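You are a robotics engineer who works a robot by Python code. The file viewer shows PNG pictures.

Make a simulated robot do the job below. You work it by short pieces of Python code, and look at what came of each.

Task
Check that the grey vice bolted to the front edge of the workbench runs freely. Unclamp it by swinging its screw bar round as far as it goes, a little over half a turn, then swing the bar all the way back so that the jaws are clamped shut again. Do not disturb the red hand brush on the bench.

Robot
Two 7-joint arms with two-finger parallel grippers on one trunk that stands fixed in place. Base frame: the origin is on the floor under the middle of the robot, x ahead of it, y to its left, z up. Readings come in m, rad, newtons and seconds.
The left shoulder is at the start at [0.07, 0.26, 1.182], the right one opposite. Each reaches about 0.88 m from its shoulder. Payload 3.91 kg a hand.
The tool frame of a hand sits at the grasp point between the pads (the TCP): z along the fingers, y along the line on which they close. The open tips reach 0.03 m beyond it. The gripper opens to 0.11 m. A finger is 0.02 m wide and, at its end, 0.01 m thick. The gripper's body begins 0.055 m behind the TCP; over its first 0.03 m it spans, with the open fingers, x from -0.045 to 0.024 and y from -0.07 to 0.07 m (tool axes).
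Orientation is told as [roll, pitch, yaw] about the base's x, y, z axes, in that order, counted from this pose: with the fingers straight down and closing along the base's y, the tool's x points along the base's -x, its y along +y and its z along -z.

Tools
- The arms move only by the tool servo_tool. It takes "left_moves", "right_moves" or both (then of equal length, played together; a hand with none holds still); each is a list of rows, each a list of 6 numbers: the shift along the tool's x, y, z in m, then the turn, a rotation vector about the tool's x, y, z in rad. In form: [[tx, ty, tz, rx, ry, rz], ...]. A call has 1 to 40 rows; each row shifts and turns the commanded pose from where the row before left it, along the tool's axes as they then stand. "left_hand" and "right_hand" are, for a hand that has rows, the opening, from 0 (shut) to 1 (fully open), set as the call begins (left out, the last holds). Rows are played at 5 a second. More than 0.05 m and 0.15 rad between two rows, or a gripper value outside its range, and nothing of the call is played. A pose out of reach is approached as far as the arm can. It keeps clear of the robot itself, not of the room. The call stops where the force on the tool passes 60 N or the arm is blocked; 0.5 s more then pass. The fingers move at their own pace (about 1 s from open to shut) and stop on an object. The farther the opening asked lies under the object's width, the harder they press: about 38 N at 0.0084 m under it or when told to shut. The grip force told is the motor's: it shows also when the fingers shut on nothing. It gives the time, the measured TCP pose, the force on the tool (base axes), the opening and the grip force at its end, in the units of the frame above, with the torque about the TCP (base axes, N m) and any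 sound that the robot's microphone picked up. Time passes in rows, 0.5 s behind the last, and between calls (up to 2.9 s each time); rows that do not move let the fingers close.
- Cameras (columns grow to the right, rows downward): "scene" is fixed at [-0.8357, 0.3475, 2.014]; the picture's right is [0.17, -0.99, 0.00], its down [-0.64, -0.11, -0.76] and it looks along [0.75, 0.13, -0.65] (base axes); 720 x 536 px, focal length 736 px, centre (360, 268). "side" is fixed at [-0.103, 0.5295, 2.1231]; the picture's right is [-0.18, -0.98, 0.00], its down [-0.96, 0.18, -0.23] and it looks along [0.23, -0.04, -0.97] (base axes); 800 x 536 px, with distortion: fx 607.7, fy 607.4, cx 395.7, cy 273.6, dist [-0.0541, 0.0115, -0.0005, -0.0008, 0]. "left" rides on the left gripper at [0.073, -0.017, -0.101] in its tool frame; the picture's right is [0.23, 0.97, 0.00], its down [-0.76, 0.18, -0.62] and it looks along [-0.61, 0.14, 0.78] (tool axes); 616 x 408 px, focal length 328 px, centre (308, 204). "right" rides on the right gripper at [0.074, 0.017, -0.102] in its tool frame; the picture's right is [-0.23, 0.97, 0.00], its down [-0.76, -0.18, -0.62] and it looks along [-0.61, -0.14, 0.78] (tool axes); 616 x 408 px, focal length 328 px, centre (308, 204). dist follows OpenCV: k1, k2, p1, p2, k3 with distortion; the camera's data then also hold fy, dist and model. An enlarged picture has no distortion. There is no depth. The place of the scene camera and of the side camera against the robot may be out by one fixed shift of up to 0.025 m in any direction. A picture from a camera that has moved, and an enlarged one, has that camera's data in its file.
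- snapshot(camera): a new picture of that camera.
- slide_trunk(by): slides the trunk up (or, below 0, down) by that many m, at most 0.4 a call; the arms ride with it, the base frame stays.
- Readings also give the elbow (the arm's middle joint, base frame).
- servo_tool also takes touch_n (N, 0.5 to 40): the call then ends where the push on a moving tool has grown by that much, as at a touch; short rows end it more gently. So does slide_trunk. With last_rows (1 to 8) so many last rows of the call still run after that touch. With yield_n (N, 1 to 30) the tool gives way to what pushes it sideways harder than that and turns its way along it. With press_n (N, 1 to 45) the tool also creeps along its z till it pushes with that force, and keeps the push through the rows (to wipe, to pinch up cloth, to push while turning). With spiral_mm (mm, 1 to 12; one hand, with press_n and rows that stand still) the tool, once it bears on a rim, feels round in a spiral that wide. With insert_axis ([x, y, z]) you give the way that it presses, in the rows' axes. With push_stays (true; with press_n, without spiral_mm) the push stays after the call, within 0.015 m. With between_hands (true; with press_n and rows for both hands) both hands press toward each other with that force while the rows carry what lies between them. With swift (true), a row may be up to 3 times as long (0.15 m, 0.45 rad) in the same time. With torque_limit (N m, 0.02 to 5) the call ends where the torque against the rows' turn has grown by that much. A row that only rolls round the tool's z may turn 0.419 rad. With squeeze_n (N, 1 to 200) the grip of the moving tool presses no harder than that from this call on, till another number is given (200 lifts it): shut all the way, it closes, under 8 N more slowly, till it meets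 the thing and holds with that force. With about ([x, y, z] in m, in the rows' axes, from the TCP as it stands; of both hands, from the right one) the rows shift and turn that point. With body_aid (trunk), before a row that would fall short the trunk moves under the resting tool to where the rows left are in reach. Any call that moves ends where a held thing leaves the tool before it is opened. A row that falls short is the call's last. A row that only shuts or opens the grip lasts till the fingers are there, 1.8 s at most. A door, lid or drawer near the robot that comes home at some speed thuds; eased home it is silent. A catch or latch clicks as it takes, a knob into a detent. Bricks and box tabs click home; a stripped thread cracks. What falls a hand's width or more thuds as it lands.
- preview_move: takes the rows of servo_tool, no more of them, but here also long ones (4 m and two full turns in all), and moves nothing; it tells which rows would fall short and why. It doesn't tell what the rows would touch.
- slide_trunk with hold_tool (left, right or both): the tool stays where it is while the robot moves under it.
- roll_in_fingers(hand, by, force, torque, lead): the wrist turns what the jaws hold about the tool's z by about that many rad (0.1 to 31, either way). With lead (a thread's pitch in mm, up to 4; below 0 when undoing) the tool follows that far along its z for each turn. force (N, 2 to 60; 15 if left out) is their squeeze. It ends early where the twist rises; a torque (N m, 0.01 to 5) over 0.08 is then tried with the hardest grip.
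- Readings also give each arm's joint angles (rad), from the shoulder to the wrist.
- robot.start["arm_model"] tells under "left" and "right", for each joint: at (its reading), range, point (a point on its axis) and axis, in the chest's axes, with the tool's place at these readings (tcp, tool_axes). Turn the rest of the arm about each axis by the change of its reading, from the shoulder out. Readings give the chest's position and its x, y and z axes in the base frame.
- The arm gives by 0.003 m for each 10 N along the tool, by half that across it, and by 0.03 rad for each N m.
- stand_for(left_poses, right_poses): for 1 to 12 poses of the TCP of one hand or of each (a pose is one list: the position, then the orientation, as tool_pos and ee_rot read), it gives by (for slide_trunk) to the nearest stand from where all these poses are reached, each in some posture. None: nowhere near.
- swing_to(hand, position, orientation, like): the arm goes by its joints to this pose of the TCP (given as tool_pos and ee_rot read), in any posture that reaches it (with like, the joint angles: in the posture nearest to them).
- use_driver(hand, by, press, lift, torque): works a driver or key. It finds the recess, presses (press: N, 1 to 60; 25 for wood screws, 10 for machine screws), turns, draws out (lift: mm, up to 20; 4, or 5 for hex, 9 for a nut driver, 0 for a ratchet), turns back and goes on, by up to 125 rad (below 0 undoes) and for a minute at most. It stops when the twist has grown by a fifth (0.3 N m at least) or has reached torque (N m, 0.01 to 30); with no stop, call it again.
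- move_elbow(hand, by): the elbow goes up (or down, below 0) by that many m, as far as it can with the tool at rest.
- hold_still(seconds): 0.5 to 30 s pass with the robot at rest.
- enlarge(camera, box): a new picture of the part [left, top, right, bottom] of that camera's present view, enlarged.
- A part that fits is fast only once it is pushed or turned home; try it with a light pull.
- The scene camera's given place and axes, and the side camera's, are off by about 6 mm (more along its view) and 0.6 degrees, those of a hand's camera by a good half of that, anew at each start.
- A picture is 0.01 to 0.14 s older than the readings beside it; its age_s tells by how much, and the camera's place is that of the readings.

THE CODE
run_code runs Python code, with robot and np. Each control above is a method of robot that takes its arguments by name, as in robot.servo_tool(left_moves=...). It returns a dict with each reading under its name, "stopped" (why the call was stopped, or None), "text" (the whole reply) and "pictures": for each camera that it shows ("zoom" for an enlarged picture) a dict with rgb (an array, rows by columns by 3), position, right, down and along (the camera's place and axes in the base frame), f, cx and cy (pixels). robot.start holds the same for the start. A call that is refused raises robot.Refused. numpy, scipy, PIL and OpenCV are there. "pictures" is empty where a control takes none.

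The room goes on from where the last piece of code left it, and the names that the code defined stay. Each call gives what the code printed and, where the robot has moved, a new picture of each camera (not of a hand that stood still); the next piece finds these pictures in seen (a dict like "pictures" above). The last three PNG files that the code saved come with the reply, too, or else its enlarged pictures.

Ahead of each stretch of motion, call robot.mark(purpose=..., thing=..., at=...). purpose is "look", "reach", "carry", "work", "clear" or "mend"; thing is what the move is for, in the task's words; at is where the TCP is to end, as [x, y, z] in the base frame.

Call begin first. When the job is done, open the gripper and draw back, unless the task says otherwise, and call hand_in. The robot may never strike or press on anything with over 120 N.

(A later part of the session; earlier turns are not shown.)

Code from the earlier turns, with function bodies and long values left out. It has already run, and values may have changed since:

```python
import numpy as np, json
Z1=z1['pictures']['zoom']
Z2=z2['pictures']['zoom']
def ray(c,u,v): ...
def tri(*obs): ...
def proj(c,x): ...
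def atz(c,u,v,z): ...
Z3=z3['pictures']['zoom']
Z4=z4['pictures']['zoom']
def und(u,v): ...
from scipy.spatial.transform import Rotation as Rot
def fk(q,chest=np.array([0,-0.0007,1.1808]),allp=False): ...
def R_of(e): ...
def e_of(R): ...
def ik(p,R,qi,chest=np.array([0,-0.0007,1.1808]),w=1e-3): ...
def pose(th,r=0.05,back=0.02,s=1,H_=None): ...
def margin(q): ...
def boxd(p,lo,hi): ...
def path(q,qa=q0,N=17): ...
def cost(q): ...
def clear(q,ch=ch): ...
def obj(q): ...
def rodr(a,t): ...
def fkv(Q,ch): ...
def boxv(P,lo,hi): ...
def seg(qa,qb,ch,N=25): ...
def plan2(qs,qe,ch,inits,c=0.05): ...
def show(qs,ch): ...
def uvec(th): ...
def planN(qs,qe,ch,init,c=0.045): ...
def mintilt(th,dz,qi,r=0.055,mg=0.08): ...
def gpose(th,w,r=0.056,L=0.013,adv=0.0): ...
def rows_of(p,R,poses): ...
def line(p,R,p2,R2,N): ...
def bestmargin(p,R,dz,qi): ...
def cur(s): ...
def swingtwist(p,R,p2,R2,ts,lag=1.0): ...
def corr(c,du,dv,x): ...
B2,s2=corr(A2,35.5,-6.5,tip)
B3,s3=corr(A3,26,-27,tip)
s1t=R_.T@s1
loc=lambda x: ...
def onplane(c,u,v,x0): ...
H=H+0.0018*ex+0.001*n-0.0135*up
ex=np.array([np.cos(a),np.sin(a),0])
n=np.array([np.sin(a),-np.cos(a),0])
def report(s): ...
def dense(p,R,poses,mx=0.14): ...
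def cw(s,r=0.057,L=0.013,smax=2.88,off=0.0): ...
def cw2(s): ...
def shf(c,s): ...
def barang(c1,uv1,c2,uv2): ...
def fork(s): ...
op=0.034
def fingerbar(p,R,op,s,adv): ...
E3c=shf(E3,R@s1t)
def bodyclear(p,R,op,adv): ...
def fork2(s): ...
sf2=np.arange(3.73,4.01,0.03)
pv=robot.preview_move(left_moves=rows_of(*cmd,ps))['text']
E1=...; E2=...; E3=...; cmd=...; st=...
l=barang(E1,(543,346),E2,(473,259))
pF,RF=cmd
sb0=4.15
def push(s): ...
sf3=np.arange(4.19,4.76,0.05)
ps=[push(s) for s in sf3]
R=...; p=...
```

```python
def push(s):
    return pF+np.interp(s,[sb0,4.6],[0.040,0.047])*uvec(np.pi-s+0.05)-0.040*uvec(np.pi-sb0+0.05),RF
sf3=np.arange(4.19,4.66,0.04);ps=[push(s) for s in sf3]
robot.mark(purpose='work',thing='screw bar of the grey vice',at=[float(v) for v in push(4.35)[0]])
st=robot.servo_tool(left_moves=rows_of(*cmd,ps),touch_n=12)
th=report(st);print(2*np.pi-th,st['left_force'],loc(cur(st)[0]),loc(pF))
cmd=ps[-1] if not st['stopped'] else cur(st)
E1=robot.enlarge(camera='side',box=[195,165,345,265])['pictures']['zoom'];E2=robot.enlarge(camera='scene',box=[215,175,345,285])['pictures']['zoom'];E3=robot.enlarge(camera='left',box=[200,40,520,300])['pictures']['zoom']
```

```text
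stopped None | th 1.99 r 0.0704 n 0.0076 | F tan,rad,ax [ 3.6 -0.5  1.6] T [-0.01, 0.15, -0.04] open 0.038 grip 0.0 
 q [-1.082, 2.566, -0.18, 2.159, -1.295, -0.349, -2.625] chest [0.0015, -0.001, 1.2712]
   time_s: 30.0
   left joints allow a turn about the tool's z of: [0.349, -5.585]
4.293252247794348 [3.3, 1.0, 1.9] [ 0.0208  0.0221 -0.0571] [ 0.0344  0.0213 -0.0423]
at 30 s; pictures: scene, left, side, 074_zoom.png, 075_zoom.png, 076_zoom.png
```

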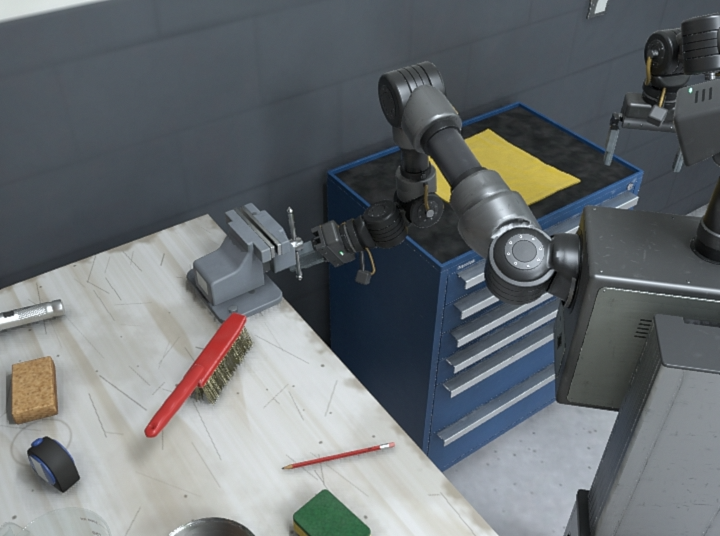

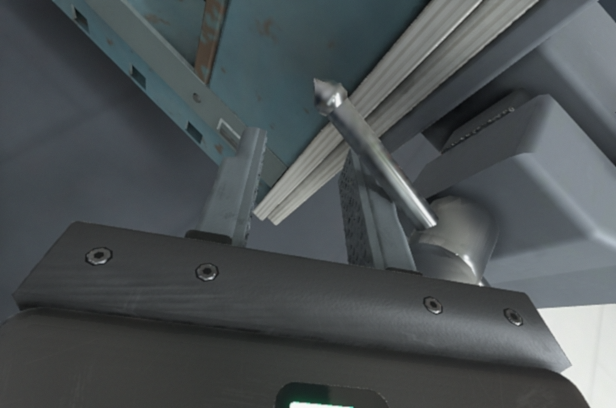

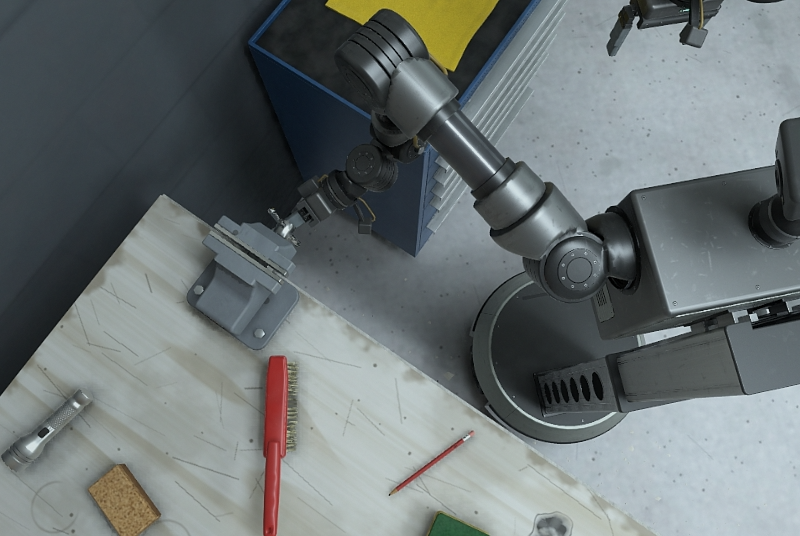

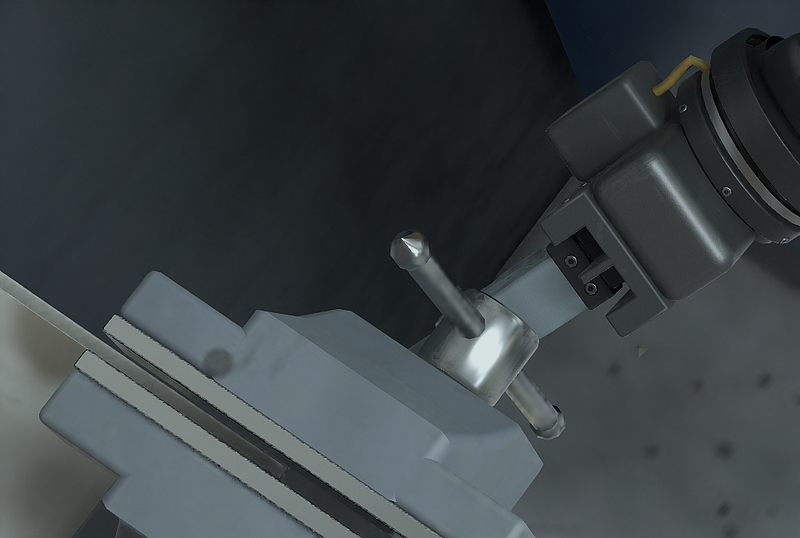

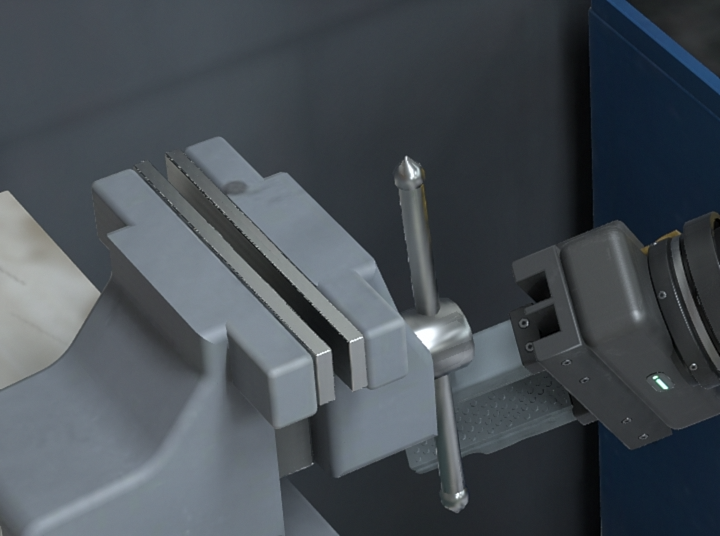

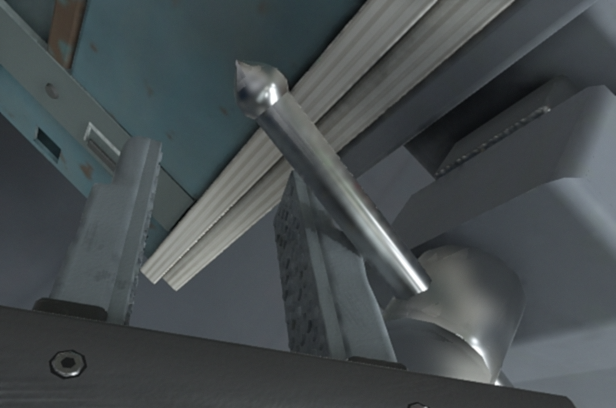

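```python
l=barang(E1,(409,250),E2,(409,175))
print('angle',np.pi+np.arctan2(l[2],0.075-l[0]))
op=0.038;K=0.00085
def pegstate(p,R,adv):
    tipc=p+R@[0,op/2+0.005,0.03];D=-((tipc-H)@n-adv);c=tipc-R[:,2]*D/(-R[:,2]@n)-H
    return np.hypot(c@ex,c[2]),(np.pi-np.arctan2(c[2],c@ex))%(2*np.pi),D
r1,sp1,D1=pegstate(*cmd,K*4.7);print(r1,sp1,D1,pegstate(*cur(st),K*4.7))
R1=cmd[1];RP=gpose(-2.5,(0.15,-0.57))[1];rvP=Rot.from_matrix(R1.T@RP).as_rotvec();print(rvP)
def peg(sp,r,D,R,adv):
    c=H+adv*n+r*uvec(np.pi-sp);tipc=c+R[:,2]*D/(-R[:,2]@n)
    return tipc-R@[0,op/2+0.005,0.03],R
def sm(t):t=np.clip(t,0,1);return t*t*(3-2*t)
def crank(sp):
    t=sm((sp-sp1)/1.0);t2=np.clip((sp-sp1)/1.6,0,1)
    return peg(sp,r1+(0.057-r1)*t,D1+(0.013-D1)*t,R1@Rot.from_rotvec(rvP*t2).as_matrix(),K*(sp-sp1+4.7))
def fingerbar2(p,R,op,s,adv):
    rr=np.r_[np.linspace(0.015,0.075,61),0.079,0.083];rad=np.r_[np.full(60,0.005),0.0068,0.003,0.0]
    Pl=(H+adv*n+rr[:,None]*uvec(np.pi-s)-p)@R;o=[]
    for sg in (1,-1):
        Q=Pl*[1,sg,1];d=np.full(len(rr),9.)
        for lo,hi in (([-0.01,op/2,-0.055],[0.01,op/2+0.009,0.03]),([-0.011,op/2,-0.055],[0.011,op/2+0.014,0.005])):
            d=np.minimum(d,np.linalg.norm(np.maximum(0,np.maximum(np.array(lo)-Q,Q-np.array(hi))),axis=1)-rad)
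        i=d.argmin();o.append((d[i],rr[i],Pl[i,2]))
    return o
q=np.array(st['left_joint angles'])
for sp in np.arange(sp1,6.6,0.2):
    p,R=crank(sp);m,q=bestmargin(p,R,0.09,q);adv=K*(sp+0.3)
    sb=next(x for x in np.arange(sp,sp+1,0.01) if fingerbar2(p,R,op,x,adv)[0][0]>0)
    print(round(sp,2),'m',round(m,3),'clear',round(bodyclear(p,R,op,adv),4),'bar',round(sb,2),np.round(fingerbar2(p,R,op,sb,adv),3).tolist(),loc(p+R@[0.024,0.055,-0.055]))
sps=np.arange(sp1+0.06,6.45,0.07)
print(robot.preview_move(left_moves=rows_of(*cmd,[crank(s) for s in sps]))['text'])
```

```text
ball vs start [0.0863 0.003  0.0756] [0.0007, 0.0007] elev deg 98.5
angle 4.861025275738314
0.041492382177287526 4.346243411254422 0.019503356137195324 (np.float64(0.04416206786138654), np.float64(4.282706806637147), np.float64(0.018681572753397623))
[ 0.0211  0.3384 -0.3213]
4.35 m 0.07 clear 0.0155 bar 4.94 [[0.0, 0.03, -0.007], [0.031, 0.075, 0.006]] [-0.0396  0.0299  0.0012]
4.55 m 0.076 clear 0.0187 bar 5.11 [[0.0, 0.036, -0.005], [0.037, 0.075, 0.004]] [-0.0468  0.0325 -0.0019]
4.75 m 0.081 clear 0.0225 bar 5.25 [[0.0, 0.043, -0.003], [0.042, 0.075, 0.003]] [-0.0552  0.0359 -0.005 ]
4.95 m 0.086 clear 0.0249 bar 5.38 [[0.0, 0.051, 0.0], [0.046, 0.075, 0.004]] [-0.0652  0.0395 -0.0066]
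5.15 m 0.09 clear 0.025 bar 5.52 [[0.0, 0.059, 0.003], [0.049, 0.075, 0.005]] [-0.0757  0.0426 -0.0052]
5.35 m 0.097 clear 0.0211 bar 5.68 [[0.0, 0.063, 0.005], [0.051, 0.075, 0.006]] [-0.0849  0.0447  0.0002]
5.55 m 0.104 clear 0.0146 bar 5.88 [[0.0, 0.044, 0.004], [0.052, 0.038, 0.004]] [-0.0918  0.0459  0.0085]
5.75 m 0.111 clear 0.0073 bar 6.13 [[0.0, 0.047, 0.003], [0.049, 0.029, 0.004]] [-0.0969  0.0471  0.0184]
5.95 m 0.117 clear 0.0068 bar 6.36 [[0.0, 0.051, 0.002], [0.044, 0.022, 0.007]] [-0.1     0.048   0.0294]
6.15 m 0.108 clear 0.0089 bar 6.56 [[0.0, 0.054, 0.002], [0.039, 0.019, 0.012]] [-0.1027  0.0482  0.0404]
6.35 m 0.1 clear 0.0092 bar 6.75 [[0.0, 0.058, 0.002], [0.032, 0.015, 0.019]] [-0.1031  0.0484  0.0518]
6.55 m 0.092 clear 0.0077 bar 6.93 [[0.0, 0.061, 0.002], [0.025, 0.015, 0.024]] [-0.1013  0.0486  0.063 ]
every row is in reach
at 30 s; pictures: scene, side
```

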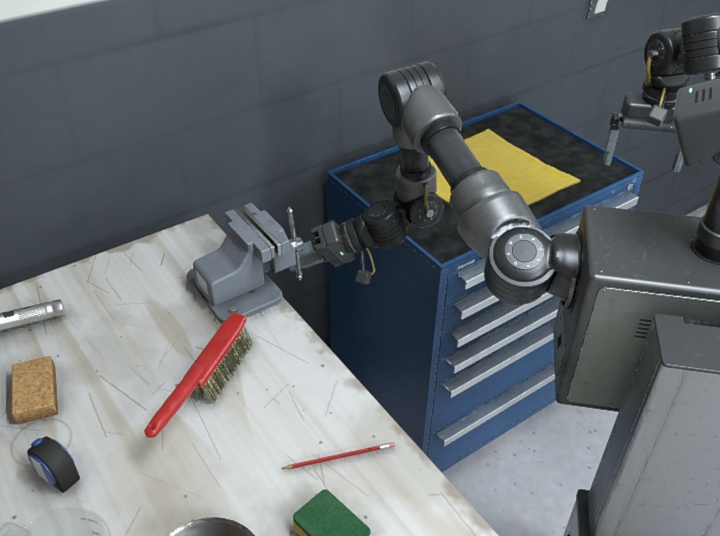

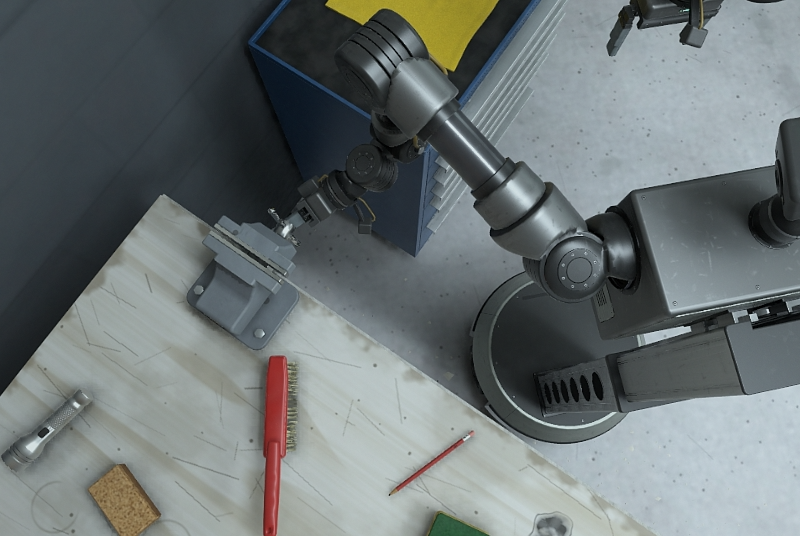

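```python
def crank(sp):
    t=sm((sp-sp1)/1.3);t2=np.clip((sp-sp1)/1.6,0,1)
    return peg(sp,r1+(0.057-r1)*t,D1+(0.013-D1)*t,R1@Rot.from_rotvec(rvP*t2).as_matrix(),K*(sp-sp1+4.7))
sps=np.arange(sp1+0.06,6.3,0.075);ps=[crank(s) for s in sps]
robot.mark(purpose='work',thing='screw bar of the grey vice',at=[float(v) for v in ps[-1][0]])
st=robot.servo_tool(left_moves=rows_of(*cmd,ps),touch_n=11)
th=report(st);print(st['left_force'],pegstate(*cur(st),K*5.5))
cmd=ps[-1] if not st['stopped'] else cur(st)
E1=robot.enlarge(camera='side',box=[205,175,355,275])['pictures']['zoom'];E2=robot.enlarge(camera='scene',box=[215,185,355,305])['pictures']['zoom']
```

```text
stopped None | th 0.459 r 0.0461 n 0.0142 | F tan,rad,ax [2.1 1.5 1.1] T [0.02, -0.01, 0.0] open 0.0378 grip 0.1 
 q [-0.737, 2.522, -0.182, 2.299, -1.272, -0.007, -2.452] chest [0.0009, -0.0009, 1.2712]
   time_s: 35.6
   left joints allow a turn about the tool's z of: [0.524, -5.411]
[0.5, -1.1, -2.5] (np.float64(0.05420382611384398), np.float64(6.248159711663557), np.float64(0.013602559327129903))
at 36 s; pictures: scene, left, side, 081_zoom.png, 082_zoom.png
```

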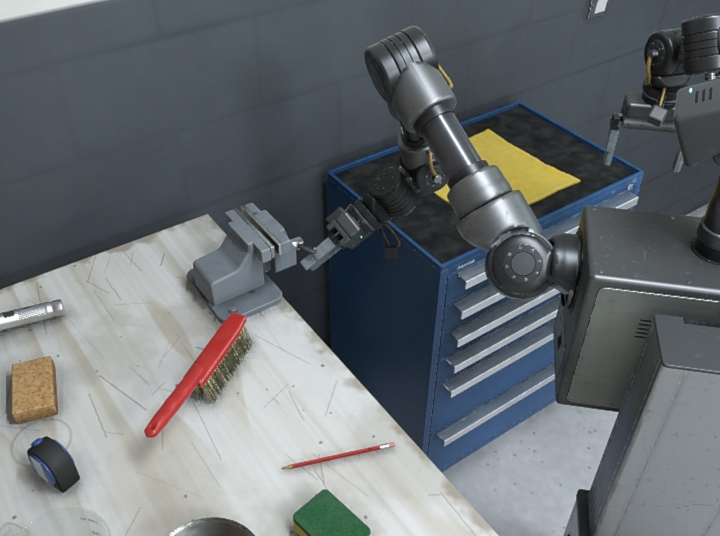

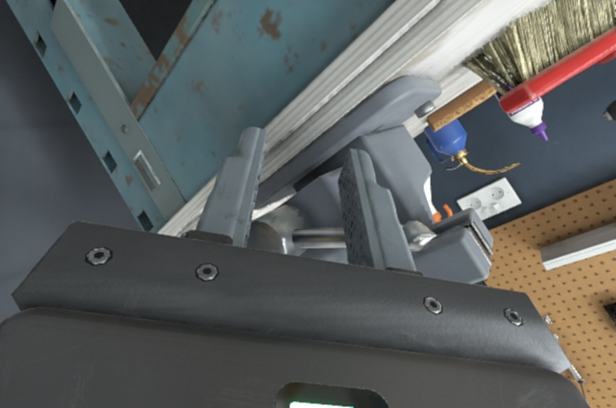

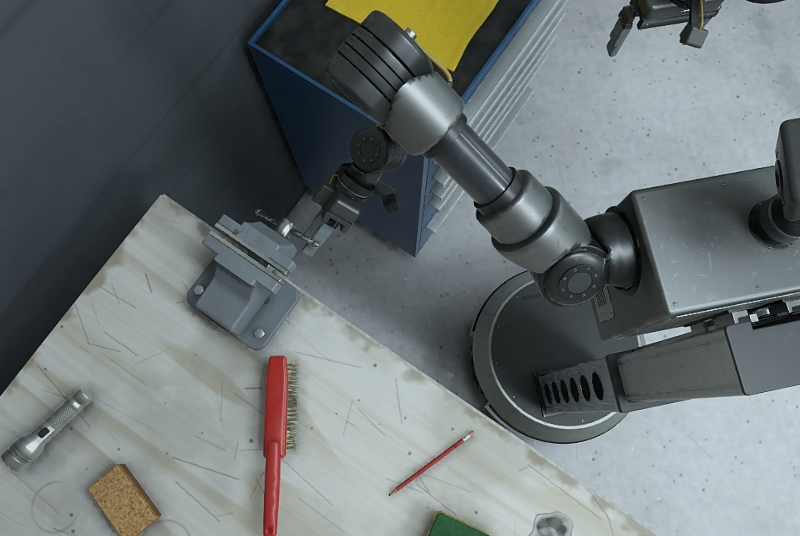

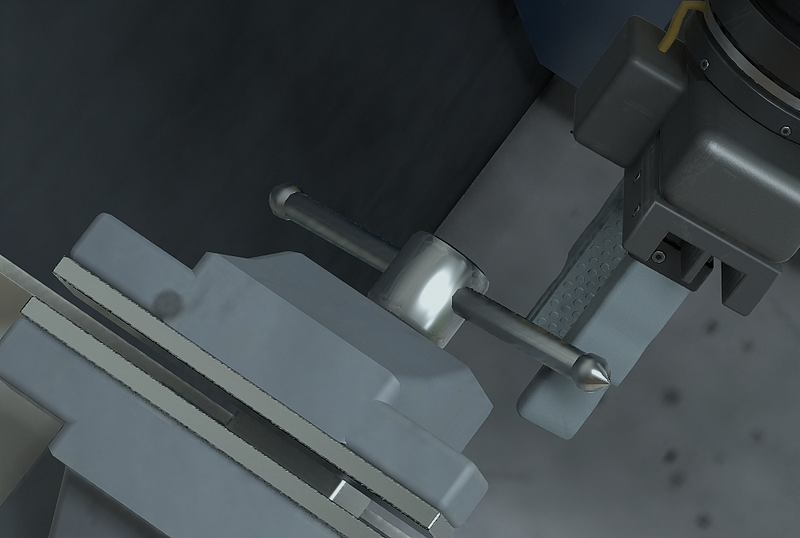

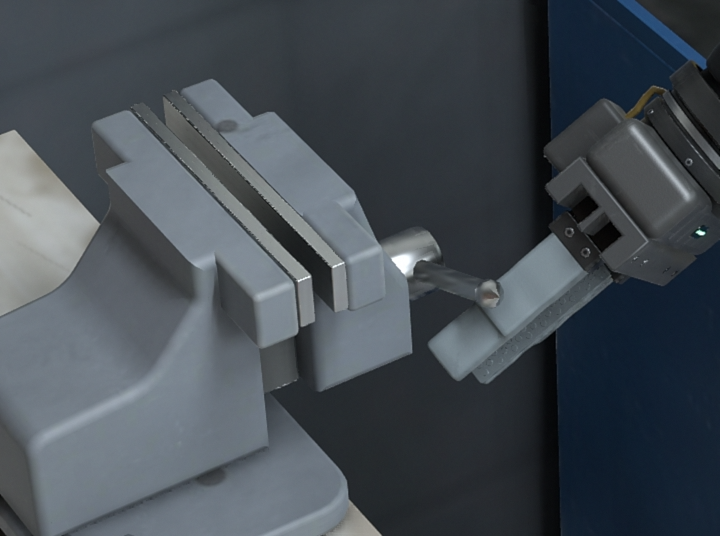

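```python
l=barang(E1,(592,373),E2,(488,294));print('angle',2*np.pi+np.arctan2(l[2],0.075-l[0]))
# jaw travel from the dark spot on the moving jaw
d0=atz(Z3,88,301,1.205);d1=atz(E1,167,304,1.205);print('spot side',(d1-d0)@n,(d1-d0)@ex)
d0=atz(Z4,194,115,1.205);d1=atz(E2,229,126,1.205);print('spot scene',(d1-d0)@n,(d1-d0)@ex)
print('slide rear',loc(tri((shf(Z1,s2),291,441),(shf(Z2,s3),183,349))[0]))
for adv in (0,0.04,0.08,0.12,0.16):
  for dz in (0.09,0.15,0.21):
    out=[]
    for w in ((0.15,-0.57),(0.2,-0.64),(0.3,-0.64),(0.3,-0.72)):
        R=gpose(-2.5,w)[1];q=np.array(st['left_joint angles']);o=[]
        for sp in np.arange(0,6.28,0.785):
            m,q=bestmargin(*peg(sp,0.05,0.013,R,adv),dz,q);o.append(m)
        out.append(round(min(o),3))
    print(adv,dz,out)
```

```text
ball vs start [0.0068 0.006  0.0299] [0.0006, 0.0006] elev deg 23.7
angle 6.696813178461754
spot side 0.006392253271575543 0.00013244694459211366
spot scene 0.0070730811548734025 -0.0006742600868735812
slide rear [-0.0269 -0.1954  0.0213]
0 0.09 [np.float64(0.082), np.float64(0.087), np.float64(0.11), np.float64(0.029)]
0 0.15 [np.float64(0.049), np.float64(0.149), np.float64(0.165), np.float64(0.116)]
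0 0.21 [np.float64(-0.158), np.float64(-0.075), np.float64(-0.07), np.float64(0.055)]
0.04 0.09 [np.float64(0.038), np.float64(0.077), np.float64(0.085), np.float64(0.087)]
0.04 0.15 [np.float64(0.012), np.float64(0.095), np.float64(0.103), np.float64(0.145)]
0.04 0.21 [np.float64(-0.176), np.float64(-0.104), np.float64(-0.104), np.float64(-0.005)]
0.08 0.09 [np.float64(-0.006), np.float64(0.035), np.float64(0.043), np.float64(0.097)]
0.08 0.15 [np.float64(-0.018), np.float64(0.054), np.float64(0.06), np.float64(0.135)]
0.08 0.21 [np.float64(-0.189), np.float64(-0.124), np.float64(-0.124), np.float64(-0.041)]
0.12 0.09 [np.float64(-0.054), np.float64(-0.01), np.float64(-0.001), np.float64(0.056)]
0.12 0.15 [np.float64(-0.054), np.float64(0.011), np.float64(0.017), np.float64(0.087)]
0.12 0.21 [np.float64(-0.201), np.float64(-0.14), np.float64(-0.138), np.float64(-0.064)]
0.16 0.09 [np.float64(-0.105), np.float64(-0.058), np.float64(-0.047), np.float64(0.012)]
0.16 0.15 [np.float64(-0.095), np.float64(-0.034), np.float64(-0.027), np.float64(0.038)]
0.16 0.21 [np.float64(-0.222), np.float64(-0.164), np.float64(-0.159), np.float64(-0.091)]
at 36 s; pictures: none, as the robot has not moved
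```

```python
K=0.006/(2*np.pi)
op=0.038;r2,sp2,D2=pegstate(*cmd,K*6.68);print(r2,sp2,D2)
R2=cmd[1];RC=gpose(-2.5,(0.3,-0.56))[1];rvC=Rot.from_matrix(R2.T@RC).as_rotvec();print(rvC,RC.T@n)
op=0.046
def advof(sp,lead=0.42):return K*(sp+lead)
def crank2(sp,R=None):
    t=sm((sp-sp2)/1.8)
    if R is None:R=R2@Rot.from_rotvec(rvC*t).as_matrix()
    return peg(sp,r2+(0.05-r2)*t,D2+(0.011-D2)*t,R,advof(sp))
def hubclear(p,R,adv):
    G=np.array([[x,sg*(op/2+y),z] for x in np.linspace(-0.011,0.011,5) for sg in (-1,1) for z in np.linspace(-0.05,0.03,33) for y in np.linspace(0,0.01 if z>0.005 else 0.015,3)])
    Pw=p+G@R.T-H;D=np.c_[np.hypot(Pw@ex,Pw[:,2])-0.0155,Pw@n-adv-0.014]
    return np.linalg.norm(np.maximum(D,0),axis=1).min()
q=np.array(st['left_joint angles'])
for sp in sp2+np.arange(0,8.2,0.4):
    p,R=crank2(sp);m,q=bestmargin(p,R,0.09,q);adv=advof(sp)
    sb=next(x for x in np.arange(sp,sp+1,0.01) if fingerbar2(p,R,op,x,adv)[0][0]>0)
    print(round(sp,2),'m',round(m,3),'clear',round(bodyclear(p,R,op,adv),4),'hub',round(hubclear(p,R,adv),4),'lead',round(sb-sp,2),np.round(fingerbar2(p,R,op,sb,adv),3).tolist(),'other end',np.round([x[0] for x in fingerbar2(p,R,op,sb+np.pi,adv)],3))
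sps=sp2+np.pi/10*np.arange(1,41);ps=[crank2(s) for s in sps]
print(robot.preview_move(left_moves=rows_of(*cmd,ps))['text'])
```

```text
0.05713862155663261 0.007190798716034674 0.013739180119123185
[ 0.0871 -0.1278  0.014 ] [ 0.0735 -0.631  -0.7723]
0.01 m 0.109 clear 0.0087 hub 0.0238 lead 0.4 [[0.0, 0.057, 0.001], [0.04, 0.015, 0.016]] other end [0.054 0.044]
0.41 m 0.092 clear 0.005 hub 0.0051 lead 0.36 [[0.0, 0.063, 0.002], [0.025, 0.015, 0.027]] other end [0.051 0.025]
0.81 m 0.08 clear 0.0089 hub 0.002 lead 0.29 [[0.0, 0.048, 0.015], [0.015, 0.015, 0.035]] other end [0.051 0.018]
1.21 m 0.078 clear 0.0129 hub 0.0055 lead 0.33 [[0.0, 0.048, 0.02], [0.018, 0.015, 0.039]] other end [0.047 0.022]
1.61 m 0.085 clear 0.0142 hub 0.0096 lead 0.34 [[0.0, 0.051, 0.022], [0.023, 0.015, 0.037]] other end [0.043 0.034]
2.01 m 0.098 clear 0.0118 hub 0.0183 lead 0.3 [[0.0, 0.055, 0.023], [0.032, 0.028, 0.029]] other end [0.045 0.051]
2.41 m 0.113 clear 0.0061 hub 0.022 lead 0.31 [[0.0, 0.039, 0.025], [0.031, 0.075, 0.027]] other end [0.049 0.069]
2.81 m 0.129 clear 0.0067 hub 0.0222 lead 0.37 [[0.0, 0.044, 0.025], [0.02, 0.075, 0.035]] other end [0.046 0.081]
3.21 m 0.143 clear 0.0082 hub 0.015 lead 0.37 [[0.0, 0.049, 0.024], [0.019, 0.075, 0.037]] other end [0.04  0.089]
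3.61 m 0.152 clear 0.0101 hub 0.008 lead 0.34 [[0.0, 0.053, 0.022], [0.022, 0.075, 0.036]] other end [0.036 0.094]
4.01 m 0.155 clear 0.0148 hub 0.0079 lead 0.36 [[0.0, 0.036, 0.007], [0.03, 0.075, 0.032]] other end [0.036 0.096]
4.41 m 0.151 clear 0.0222 hub 0.006 lead 0.43 [[0.0, 0.042, 0.006], [0.045, 0.075, 0.023]] other end [0.033 0.092]
4.81 m 0.141 clear 0.0239 hub 0.0074 lead 0.43 [[0.0, 0.049, 0.006], [0.056, 0.075, 0.014]] other end [0.036 0.086]
5.21 m 0.127 clear 0.0192 hub 0.0165 lead 0.38 [[0.0, 0.055, 0.005], [0.06, 0.058, 0.006]] other end [0.043 0.078]
5.61 m 0.112 clear 0.009 hub 0.0222 lead 0.45 [[0.0, 0.04, 0.003], [0.057, 0.021, 0.006]] other end [0.048 0.066]
6.01 m 0.097 clear 0.0046 hub 0.0218 lead 0.47 [[0.0, 0.047, 0.004], [0.048, 0.015, 0.017]] other end [0.046 0.051]
6.41 m 0.085 clear 0.0048 hub 0.016 lead 0.43 [[0.0, 0.053, 0.005], [0.036, 0.015, 0.026]] other end [0.044 0.034]
6.81 m 0.076 clear 0.005 hub 0.0064 lead 0.36 [[0.0, 0.059, 0.006], [0.024, 0.015, 0.033]] other end [0.045 0.021]
7.21 m 0.072 clear 0.0091 hub 0.0064 lead 0.34 [[0.0, 0.044, 0.02], [0.019, 0.015, 0.038]] other end [0.047 0.022]
7.61 m 0.074 clear 0.0134 hub 0.0076 lead 0.35 [[0.0, 0.047, 0.022], [0.02, 0.015, 0.039]] other end [0.044 0.025]
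8.01 m 0.082 clear 0.0138 hub 0.0137 lead 0.33 [[0.0, 0.052, 0.023], [0.026, 0.016, 0.035]] other end [0.043 0.039]
every row is in reach
at 36 s; pictures: scene, side
```

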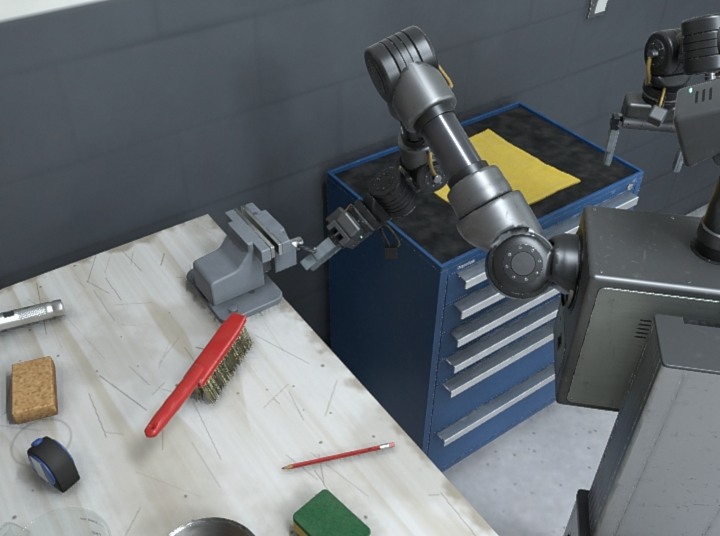

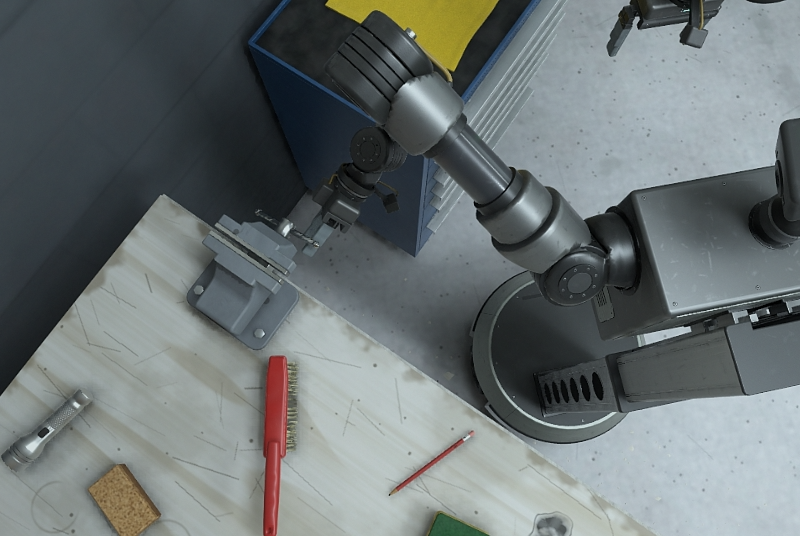

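```python
sp2=sp2%(2*np.pi)+2*np.pi
op=0.055
def crank2(sp,R=None):
    t=sm((sp-sp2)/1.6)
    if R is None:R=R2@Rot.from_rotvec(rvC*t).as_matrix()
    return peg(sp,r2+(0.052-r2)*t,D2+(0.011-D2)*t,R,advof(sp))
sps=sp2+np.pi/10*np.arange(1,41);ps=[crank2(s) for s in sps]
c1=min(bodyclear(p,R,op,advof(s)) for s,(p,R) in zip(sps,ps));c2=min(hubclear(p,R,advof(s)) for s,(p,R) in zip(sps,ps))
rows=rows_of(*cmd,ps);print(c1,c2,np.round(rows[:2],4))
pv=robot.preview_move(left_moves=rows)['text'];print(pv)
def look():
    global E1,E2
    E1=robot.enlarge(camera='side',box=[195,150,395,285])['pictures']['zoom'];E2=robot.enlarge(camera='scene',box=[205,175,385,310])['pictures']['zoom']
if 'every row' in pv and min(c1,c2)>0.003:
    robot.mark(purpose='work',thing='screw bar of the grey vice',at=[float(v) for v in ps[-1][0]])
    st=robot.servo_tool(left_moves=rows,left_hand=0.5,touch_n=12)
    report(st);print(st['left_force'],pegstate(*cur(st),advof(sps[-1])))
    cmd=ps[-1] if not st['stopped'] else cur(st)
    look()
```

```text
0.0047281886348413075 0.006695250681688336 [[-0.0111  0.0013 -0.0103  0.0088 -0.0128  0.0014]
 [-0.0146  0.0055 -0.0086  0.021  -0.0308  0.0034]]
every row is in reach
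stopped None | th 0.615 r 0.0421 n 0.0382 | F tan,rad,ax [ 2.2 -0.7  4.3] T [0.02, -0.01, -0.02] open 0.054 grip 0.2 
 q [-0.789, 2.555, -0.112, 2.382, -1.302, -0.14, -2.337] chest [0.0014, -0.0012, 1.2712]
   time_s: 62.2
   left joints allow a turn about the tool's z of: [0.524, -5.236]
[4.3, -1.8, -1.4] (np.float64(0.05004662717648686), np.float64(6.209395539900651), np.float64(0.01000824786950021))
at 62 s; pictures: scene, left, side, 088_zoom.png, 089_zoom.png
```

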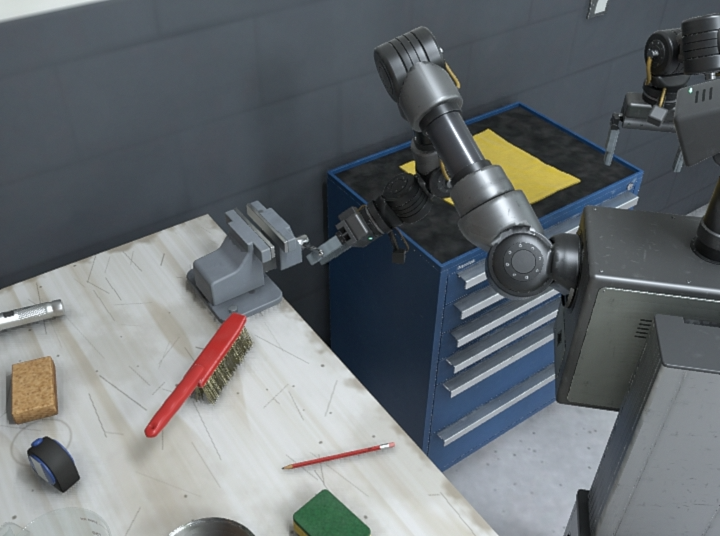

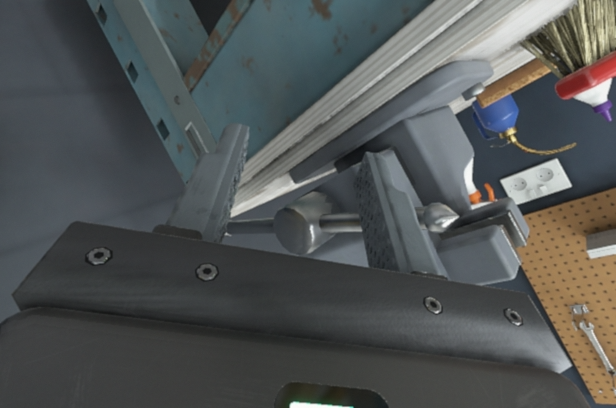

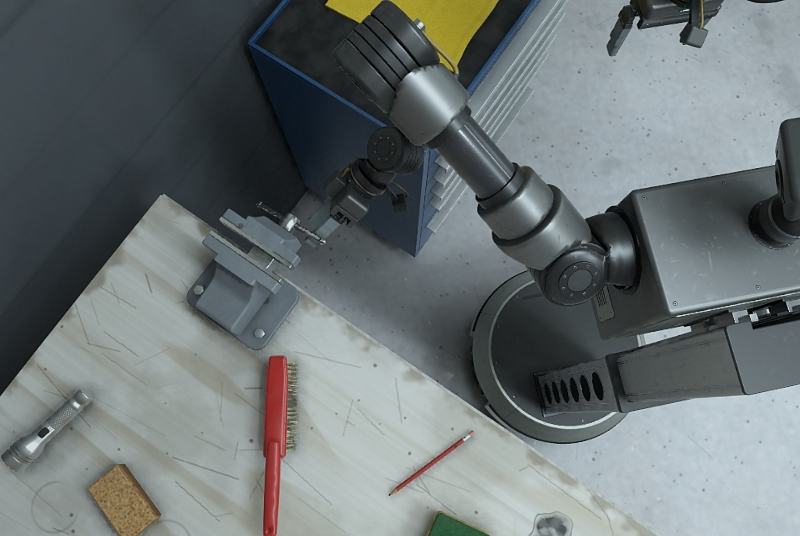

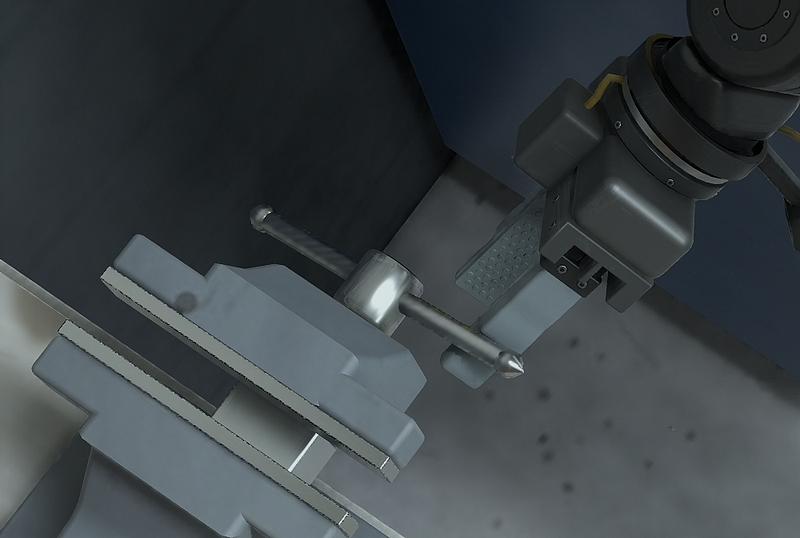

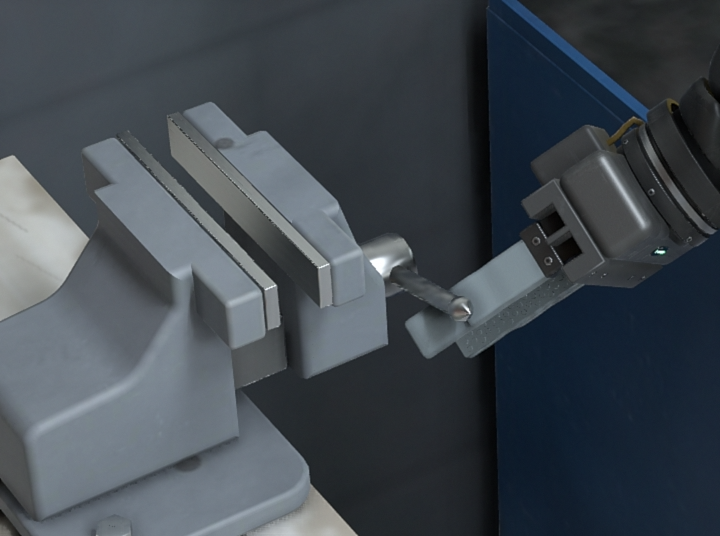

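```python
l=barang(E1,(509,365),E2,(459,309));print('angle',6*np.pi+np.arctan2(l[2],0.075-l[0]))
d0=atz(Z3,88,301,1.205);d1=atz(E1,186,301,1.205);print('spot side',(d1-d0)@n,(d1-d0)@ex)
d0=atz(Z4,194,115,1.205);d1=atz(E2,224,143,1.205);print('spot scene',(d1-d0)@n,(d1-d0)@ex)
p,R=cur(st);print('err',p-cmd[0],Rot.from_matrix(R.T@cmd[1]).as_rotvec(),'fk err',fk(np.array(st['left_joint angles']),np.array(st['chest position']))[0]-p)
spc=sps[-1]
sps=spc+np.pi/10*np.arange(1,41);ps=[crank2(s) for s in sps]
print(robot.preview_move(left_moves=rows_of(*cmd,ps))['text'])
```

```text
ball vs start [0.0036 0.0174 0.022 ] [0.0006, 0.0006] elev deg 17.1
angle 19.148410768577033
spot side 0.018598595299316362 0.0003948200575575201
spot scene 0.01822400644603709 0.0001367485456582774
err [ 0.002   0.0005 -0.0032] [-0.0031  0.0021  0.0051] fk err [ 0.0003 -0.0016  0.0013]
every row is in reach
at 62 s; pictures: scene, side
```

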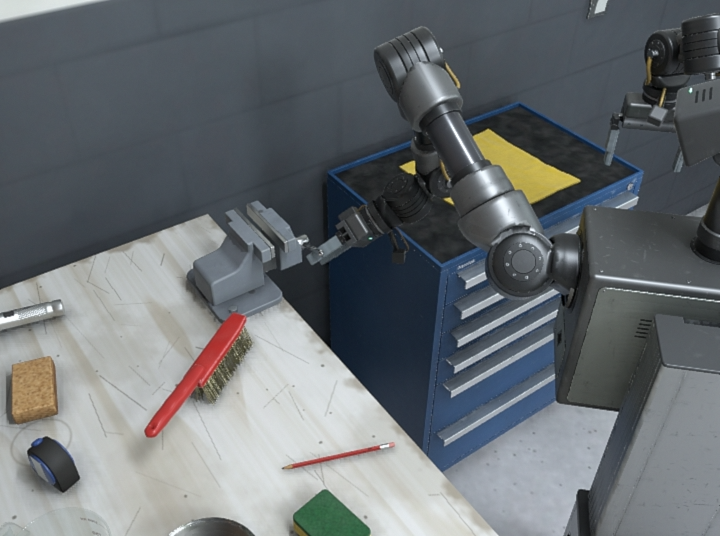

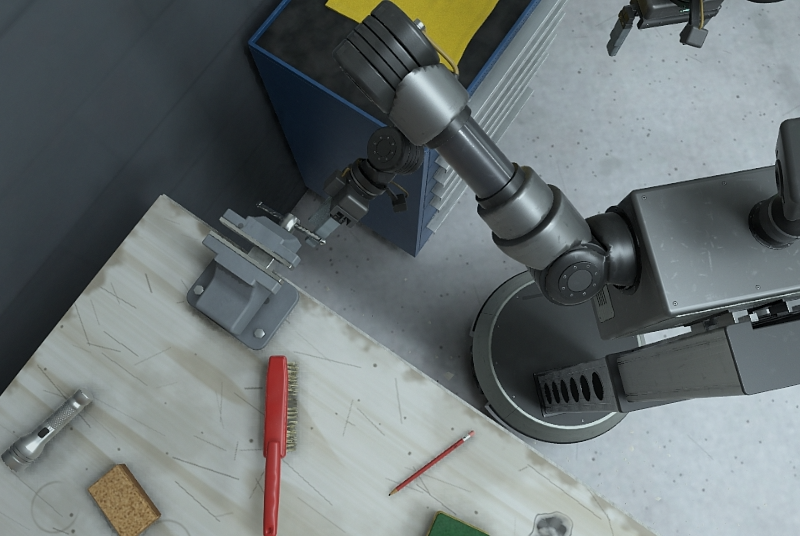

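```python
def go(sps,ps,touch=12,**kw):
    global st,cmd,spc
    rows=rows_of(*cmd,ps);pv=robot.preview_move(left_moves=rows)['text']
    if 'every row' not in pv: print(pv);return False
    robot.mark(purpose='work',thing='screw bar of the grey vice',at=[float(v) for v in ps[-1][0]])
    if touch:kw['touch_n']=touch
    st=robot.servo_tool(left_moves=rows,**kw)
    report(st);print(st['left_force'],'sp',round(sps[-1],2),np.round(pegstate(*cur(st),advof(sps[-1])),4),'err',cur(st)[0]-ps[-1][0])
    if st['stopped']: cmd=cur(st);return False
    cmd=ps[-1];spc=sps[-1];return True
go(sps,ps);look()
```

```text
stopped None | th 0.597 r 0.0413 n 0.0496 | F tan,rad,ax [ 4.2 -0.7  4.8] T [-0.04, 0.1, -0.05] open 0.0539 grip 0.1 
 q [-0.799, 2.564, -0.068, 2.377, -1.323, -0.11, -2.327] chest [0.0029, 0.0001, 1.2707]
   time_s: 88.7
   left joints allow a turn about the tool's z of: [0.698, -5.236]
[5.4, -1.4, -3.1] sp 31.42 [0.0499 6.2399 0.0107] err [ 0.0017  0.0011 -0.0021]
at 89 s; pictures: scene, left, side, 095_zoom.png, 096_zoom.png
```

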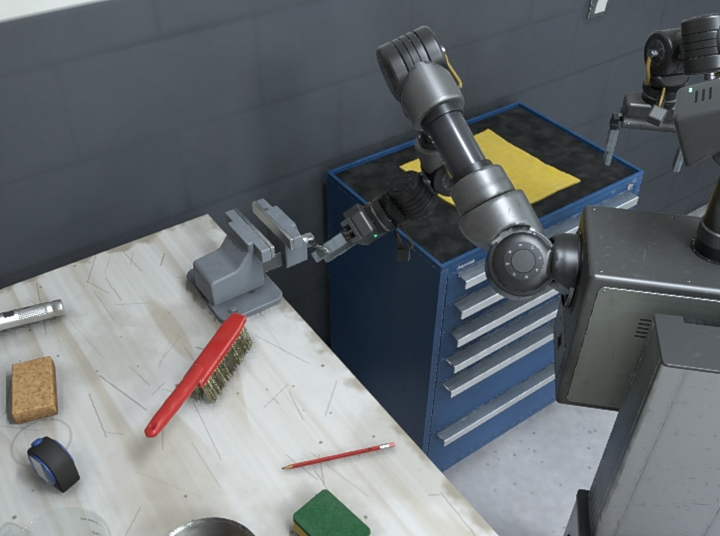

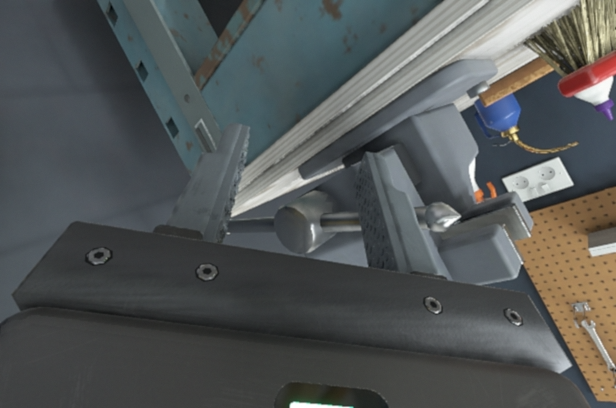

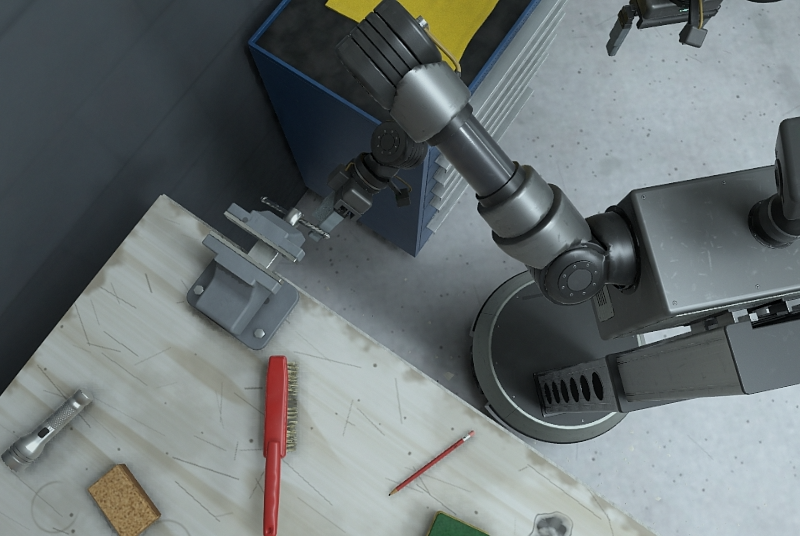

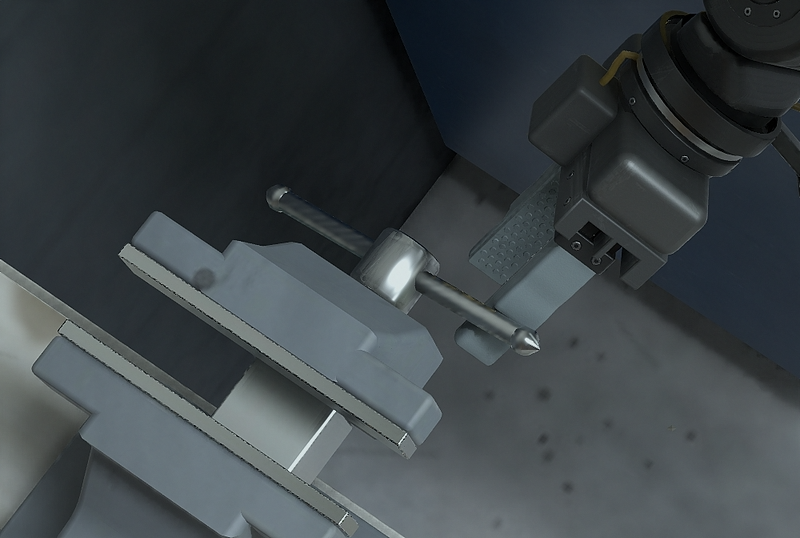

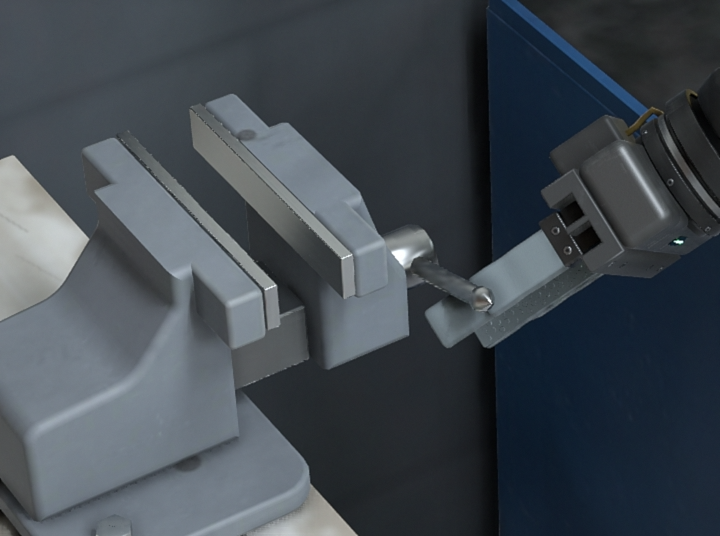

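```python
robot.mark(purpose='work',thing='screw bar of the grey vice',at=[float(v) for v in crank2(spc+4*np.pi)[0]])
st=robot.slide_trunk(by=0.04,hold_tool='left')
report(st);print(st['left_force'],'err',cur(st)[0]-cmd[0],Rot.from_matrix(cur(st)[1].T@cmd[1]).as_rotvec())
if not st['stopped'] and np.linalg.norm(cur(st)[0]-cmd[0])<0.004:
    sps=spc+np.pi/10*np.arange(1,41);ps=[crank2(s) for s in sps]
    go(sps,ps)
look()
```

```text
stopped None | th 0.59 r 0.0405 n 0.0506 | F tan,rad,ax [ 1.5 -0.8  3.9] T [0.03, 0.1, -0.06] open 0.0542 grip 0.1 
 q [-0.951, 2.548, -0.03, 2.335, -1.311, -0.166, -2.25] chest [0.0008, -0.0006, 1.3114]
   time_s: 90.1
[3.8, -1.8, -0.8] err [ 0.0028  0.0007 -0.0015] [0.0009 0.0027 0.0059]
stopped None | th 0.567 r 0.0408 n 0.0605 | F tan,rad,ax [ 4.  -1.1  4.9] T [-0.02, 0.1, -0.04] open 0.0542 grip 0.1 
 q [-0.958, 2.566, 0.005, 2.332, -1.319, -0.136, -2.241] chest [0.0013, -0.0006, 1.3114]
   time_s: 116.6
   left joints allow a turn about the tool's z of: [0.698, -5.236]
[5.6, -1.4, -2.8] sp 43.99 [0.0506 0.     0.0118] err [ 0.0007  0.0017 -0.0008]
at 117 s; pictures: scene, right, left, side, 101_zoom.png, 102_zoom.png
```

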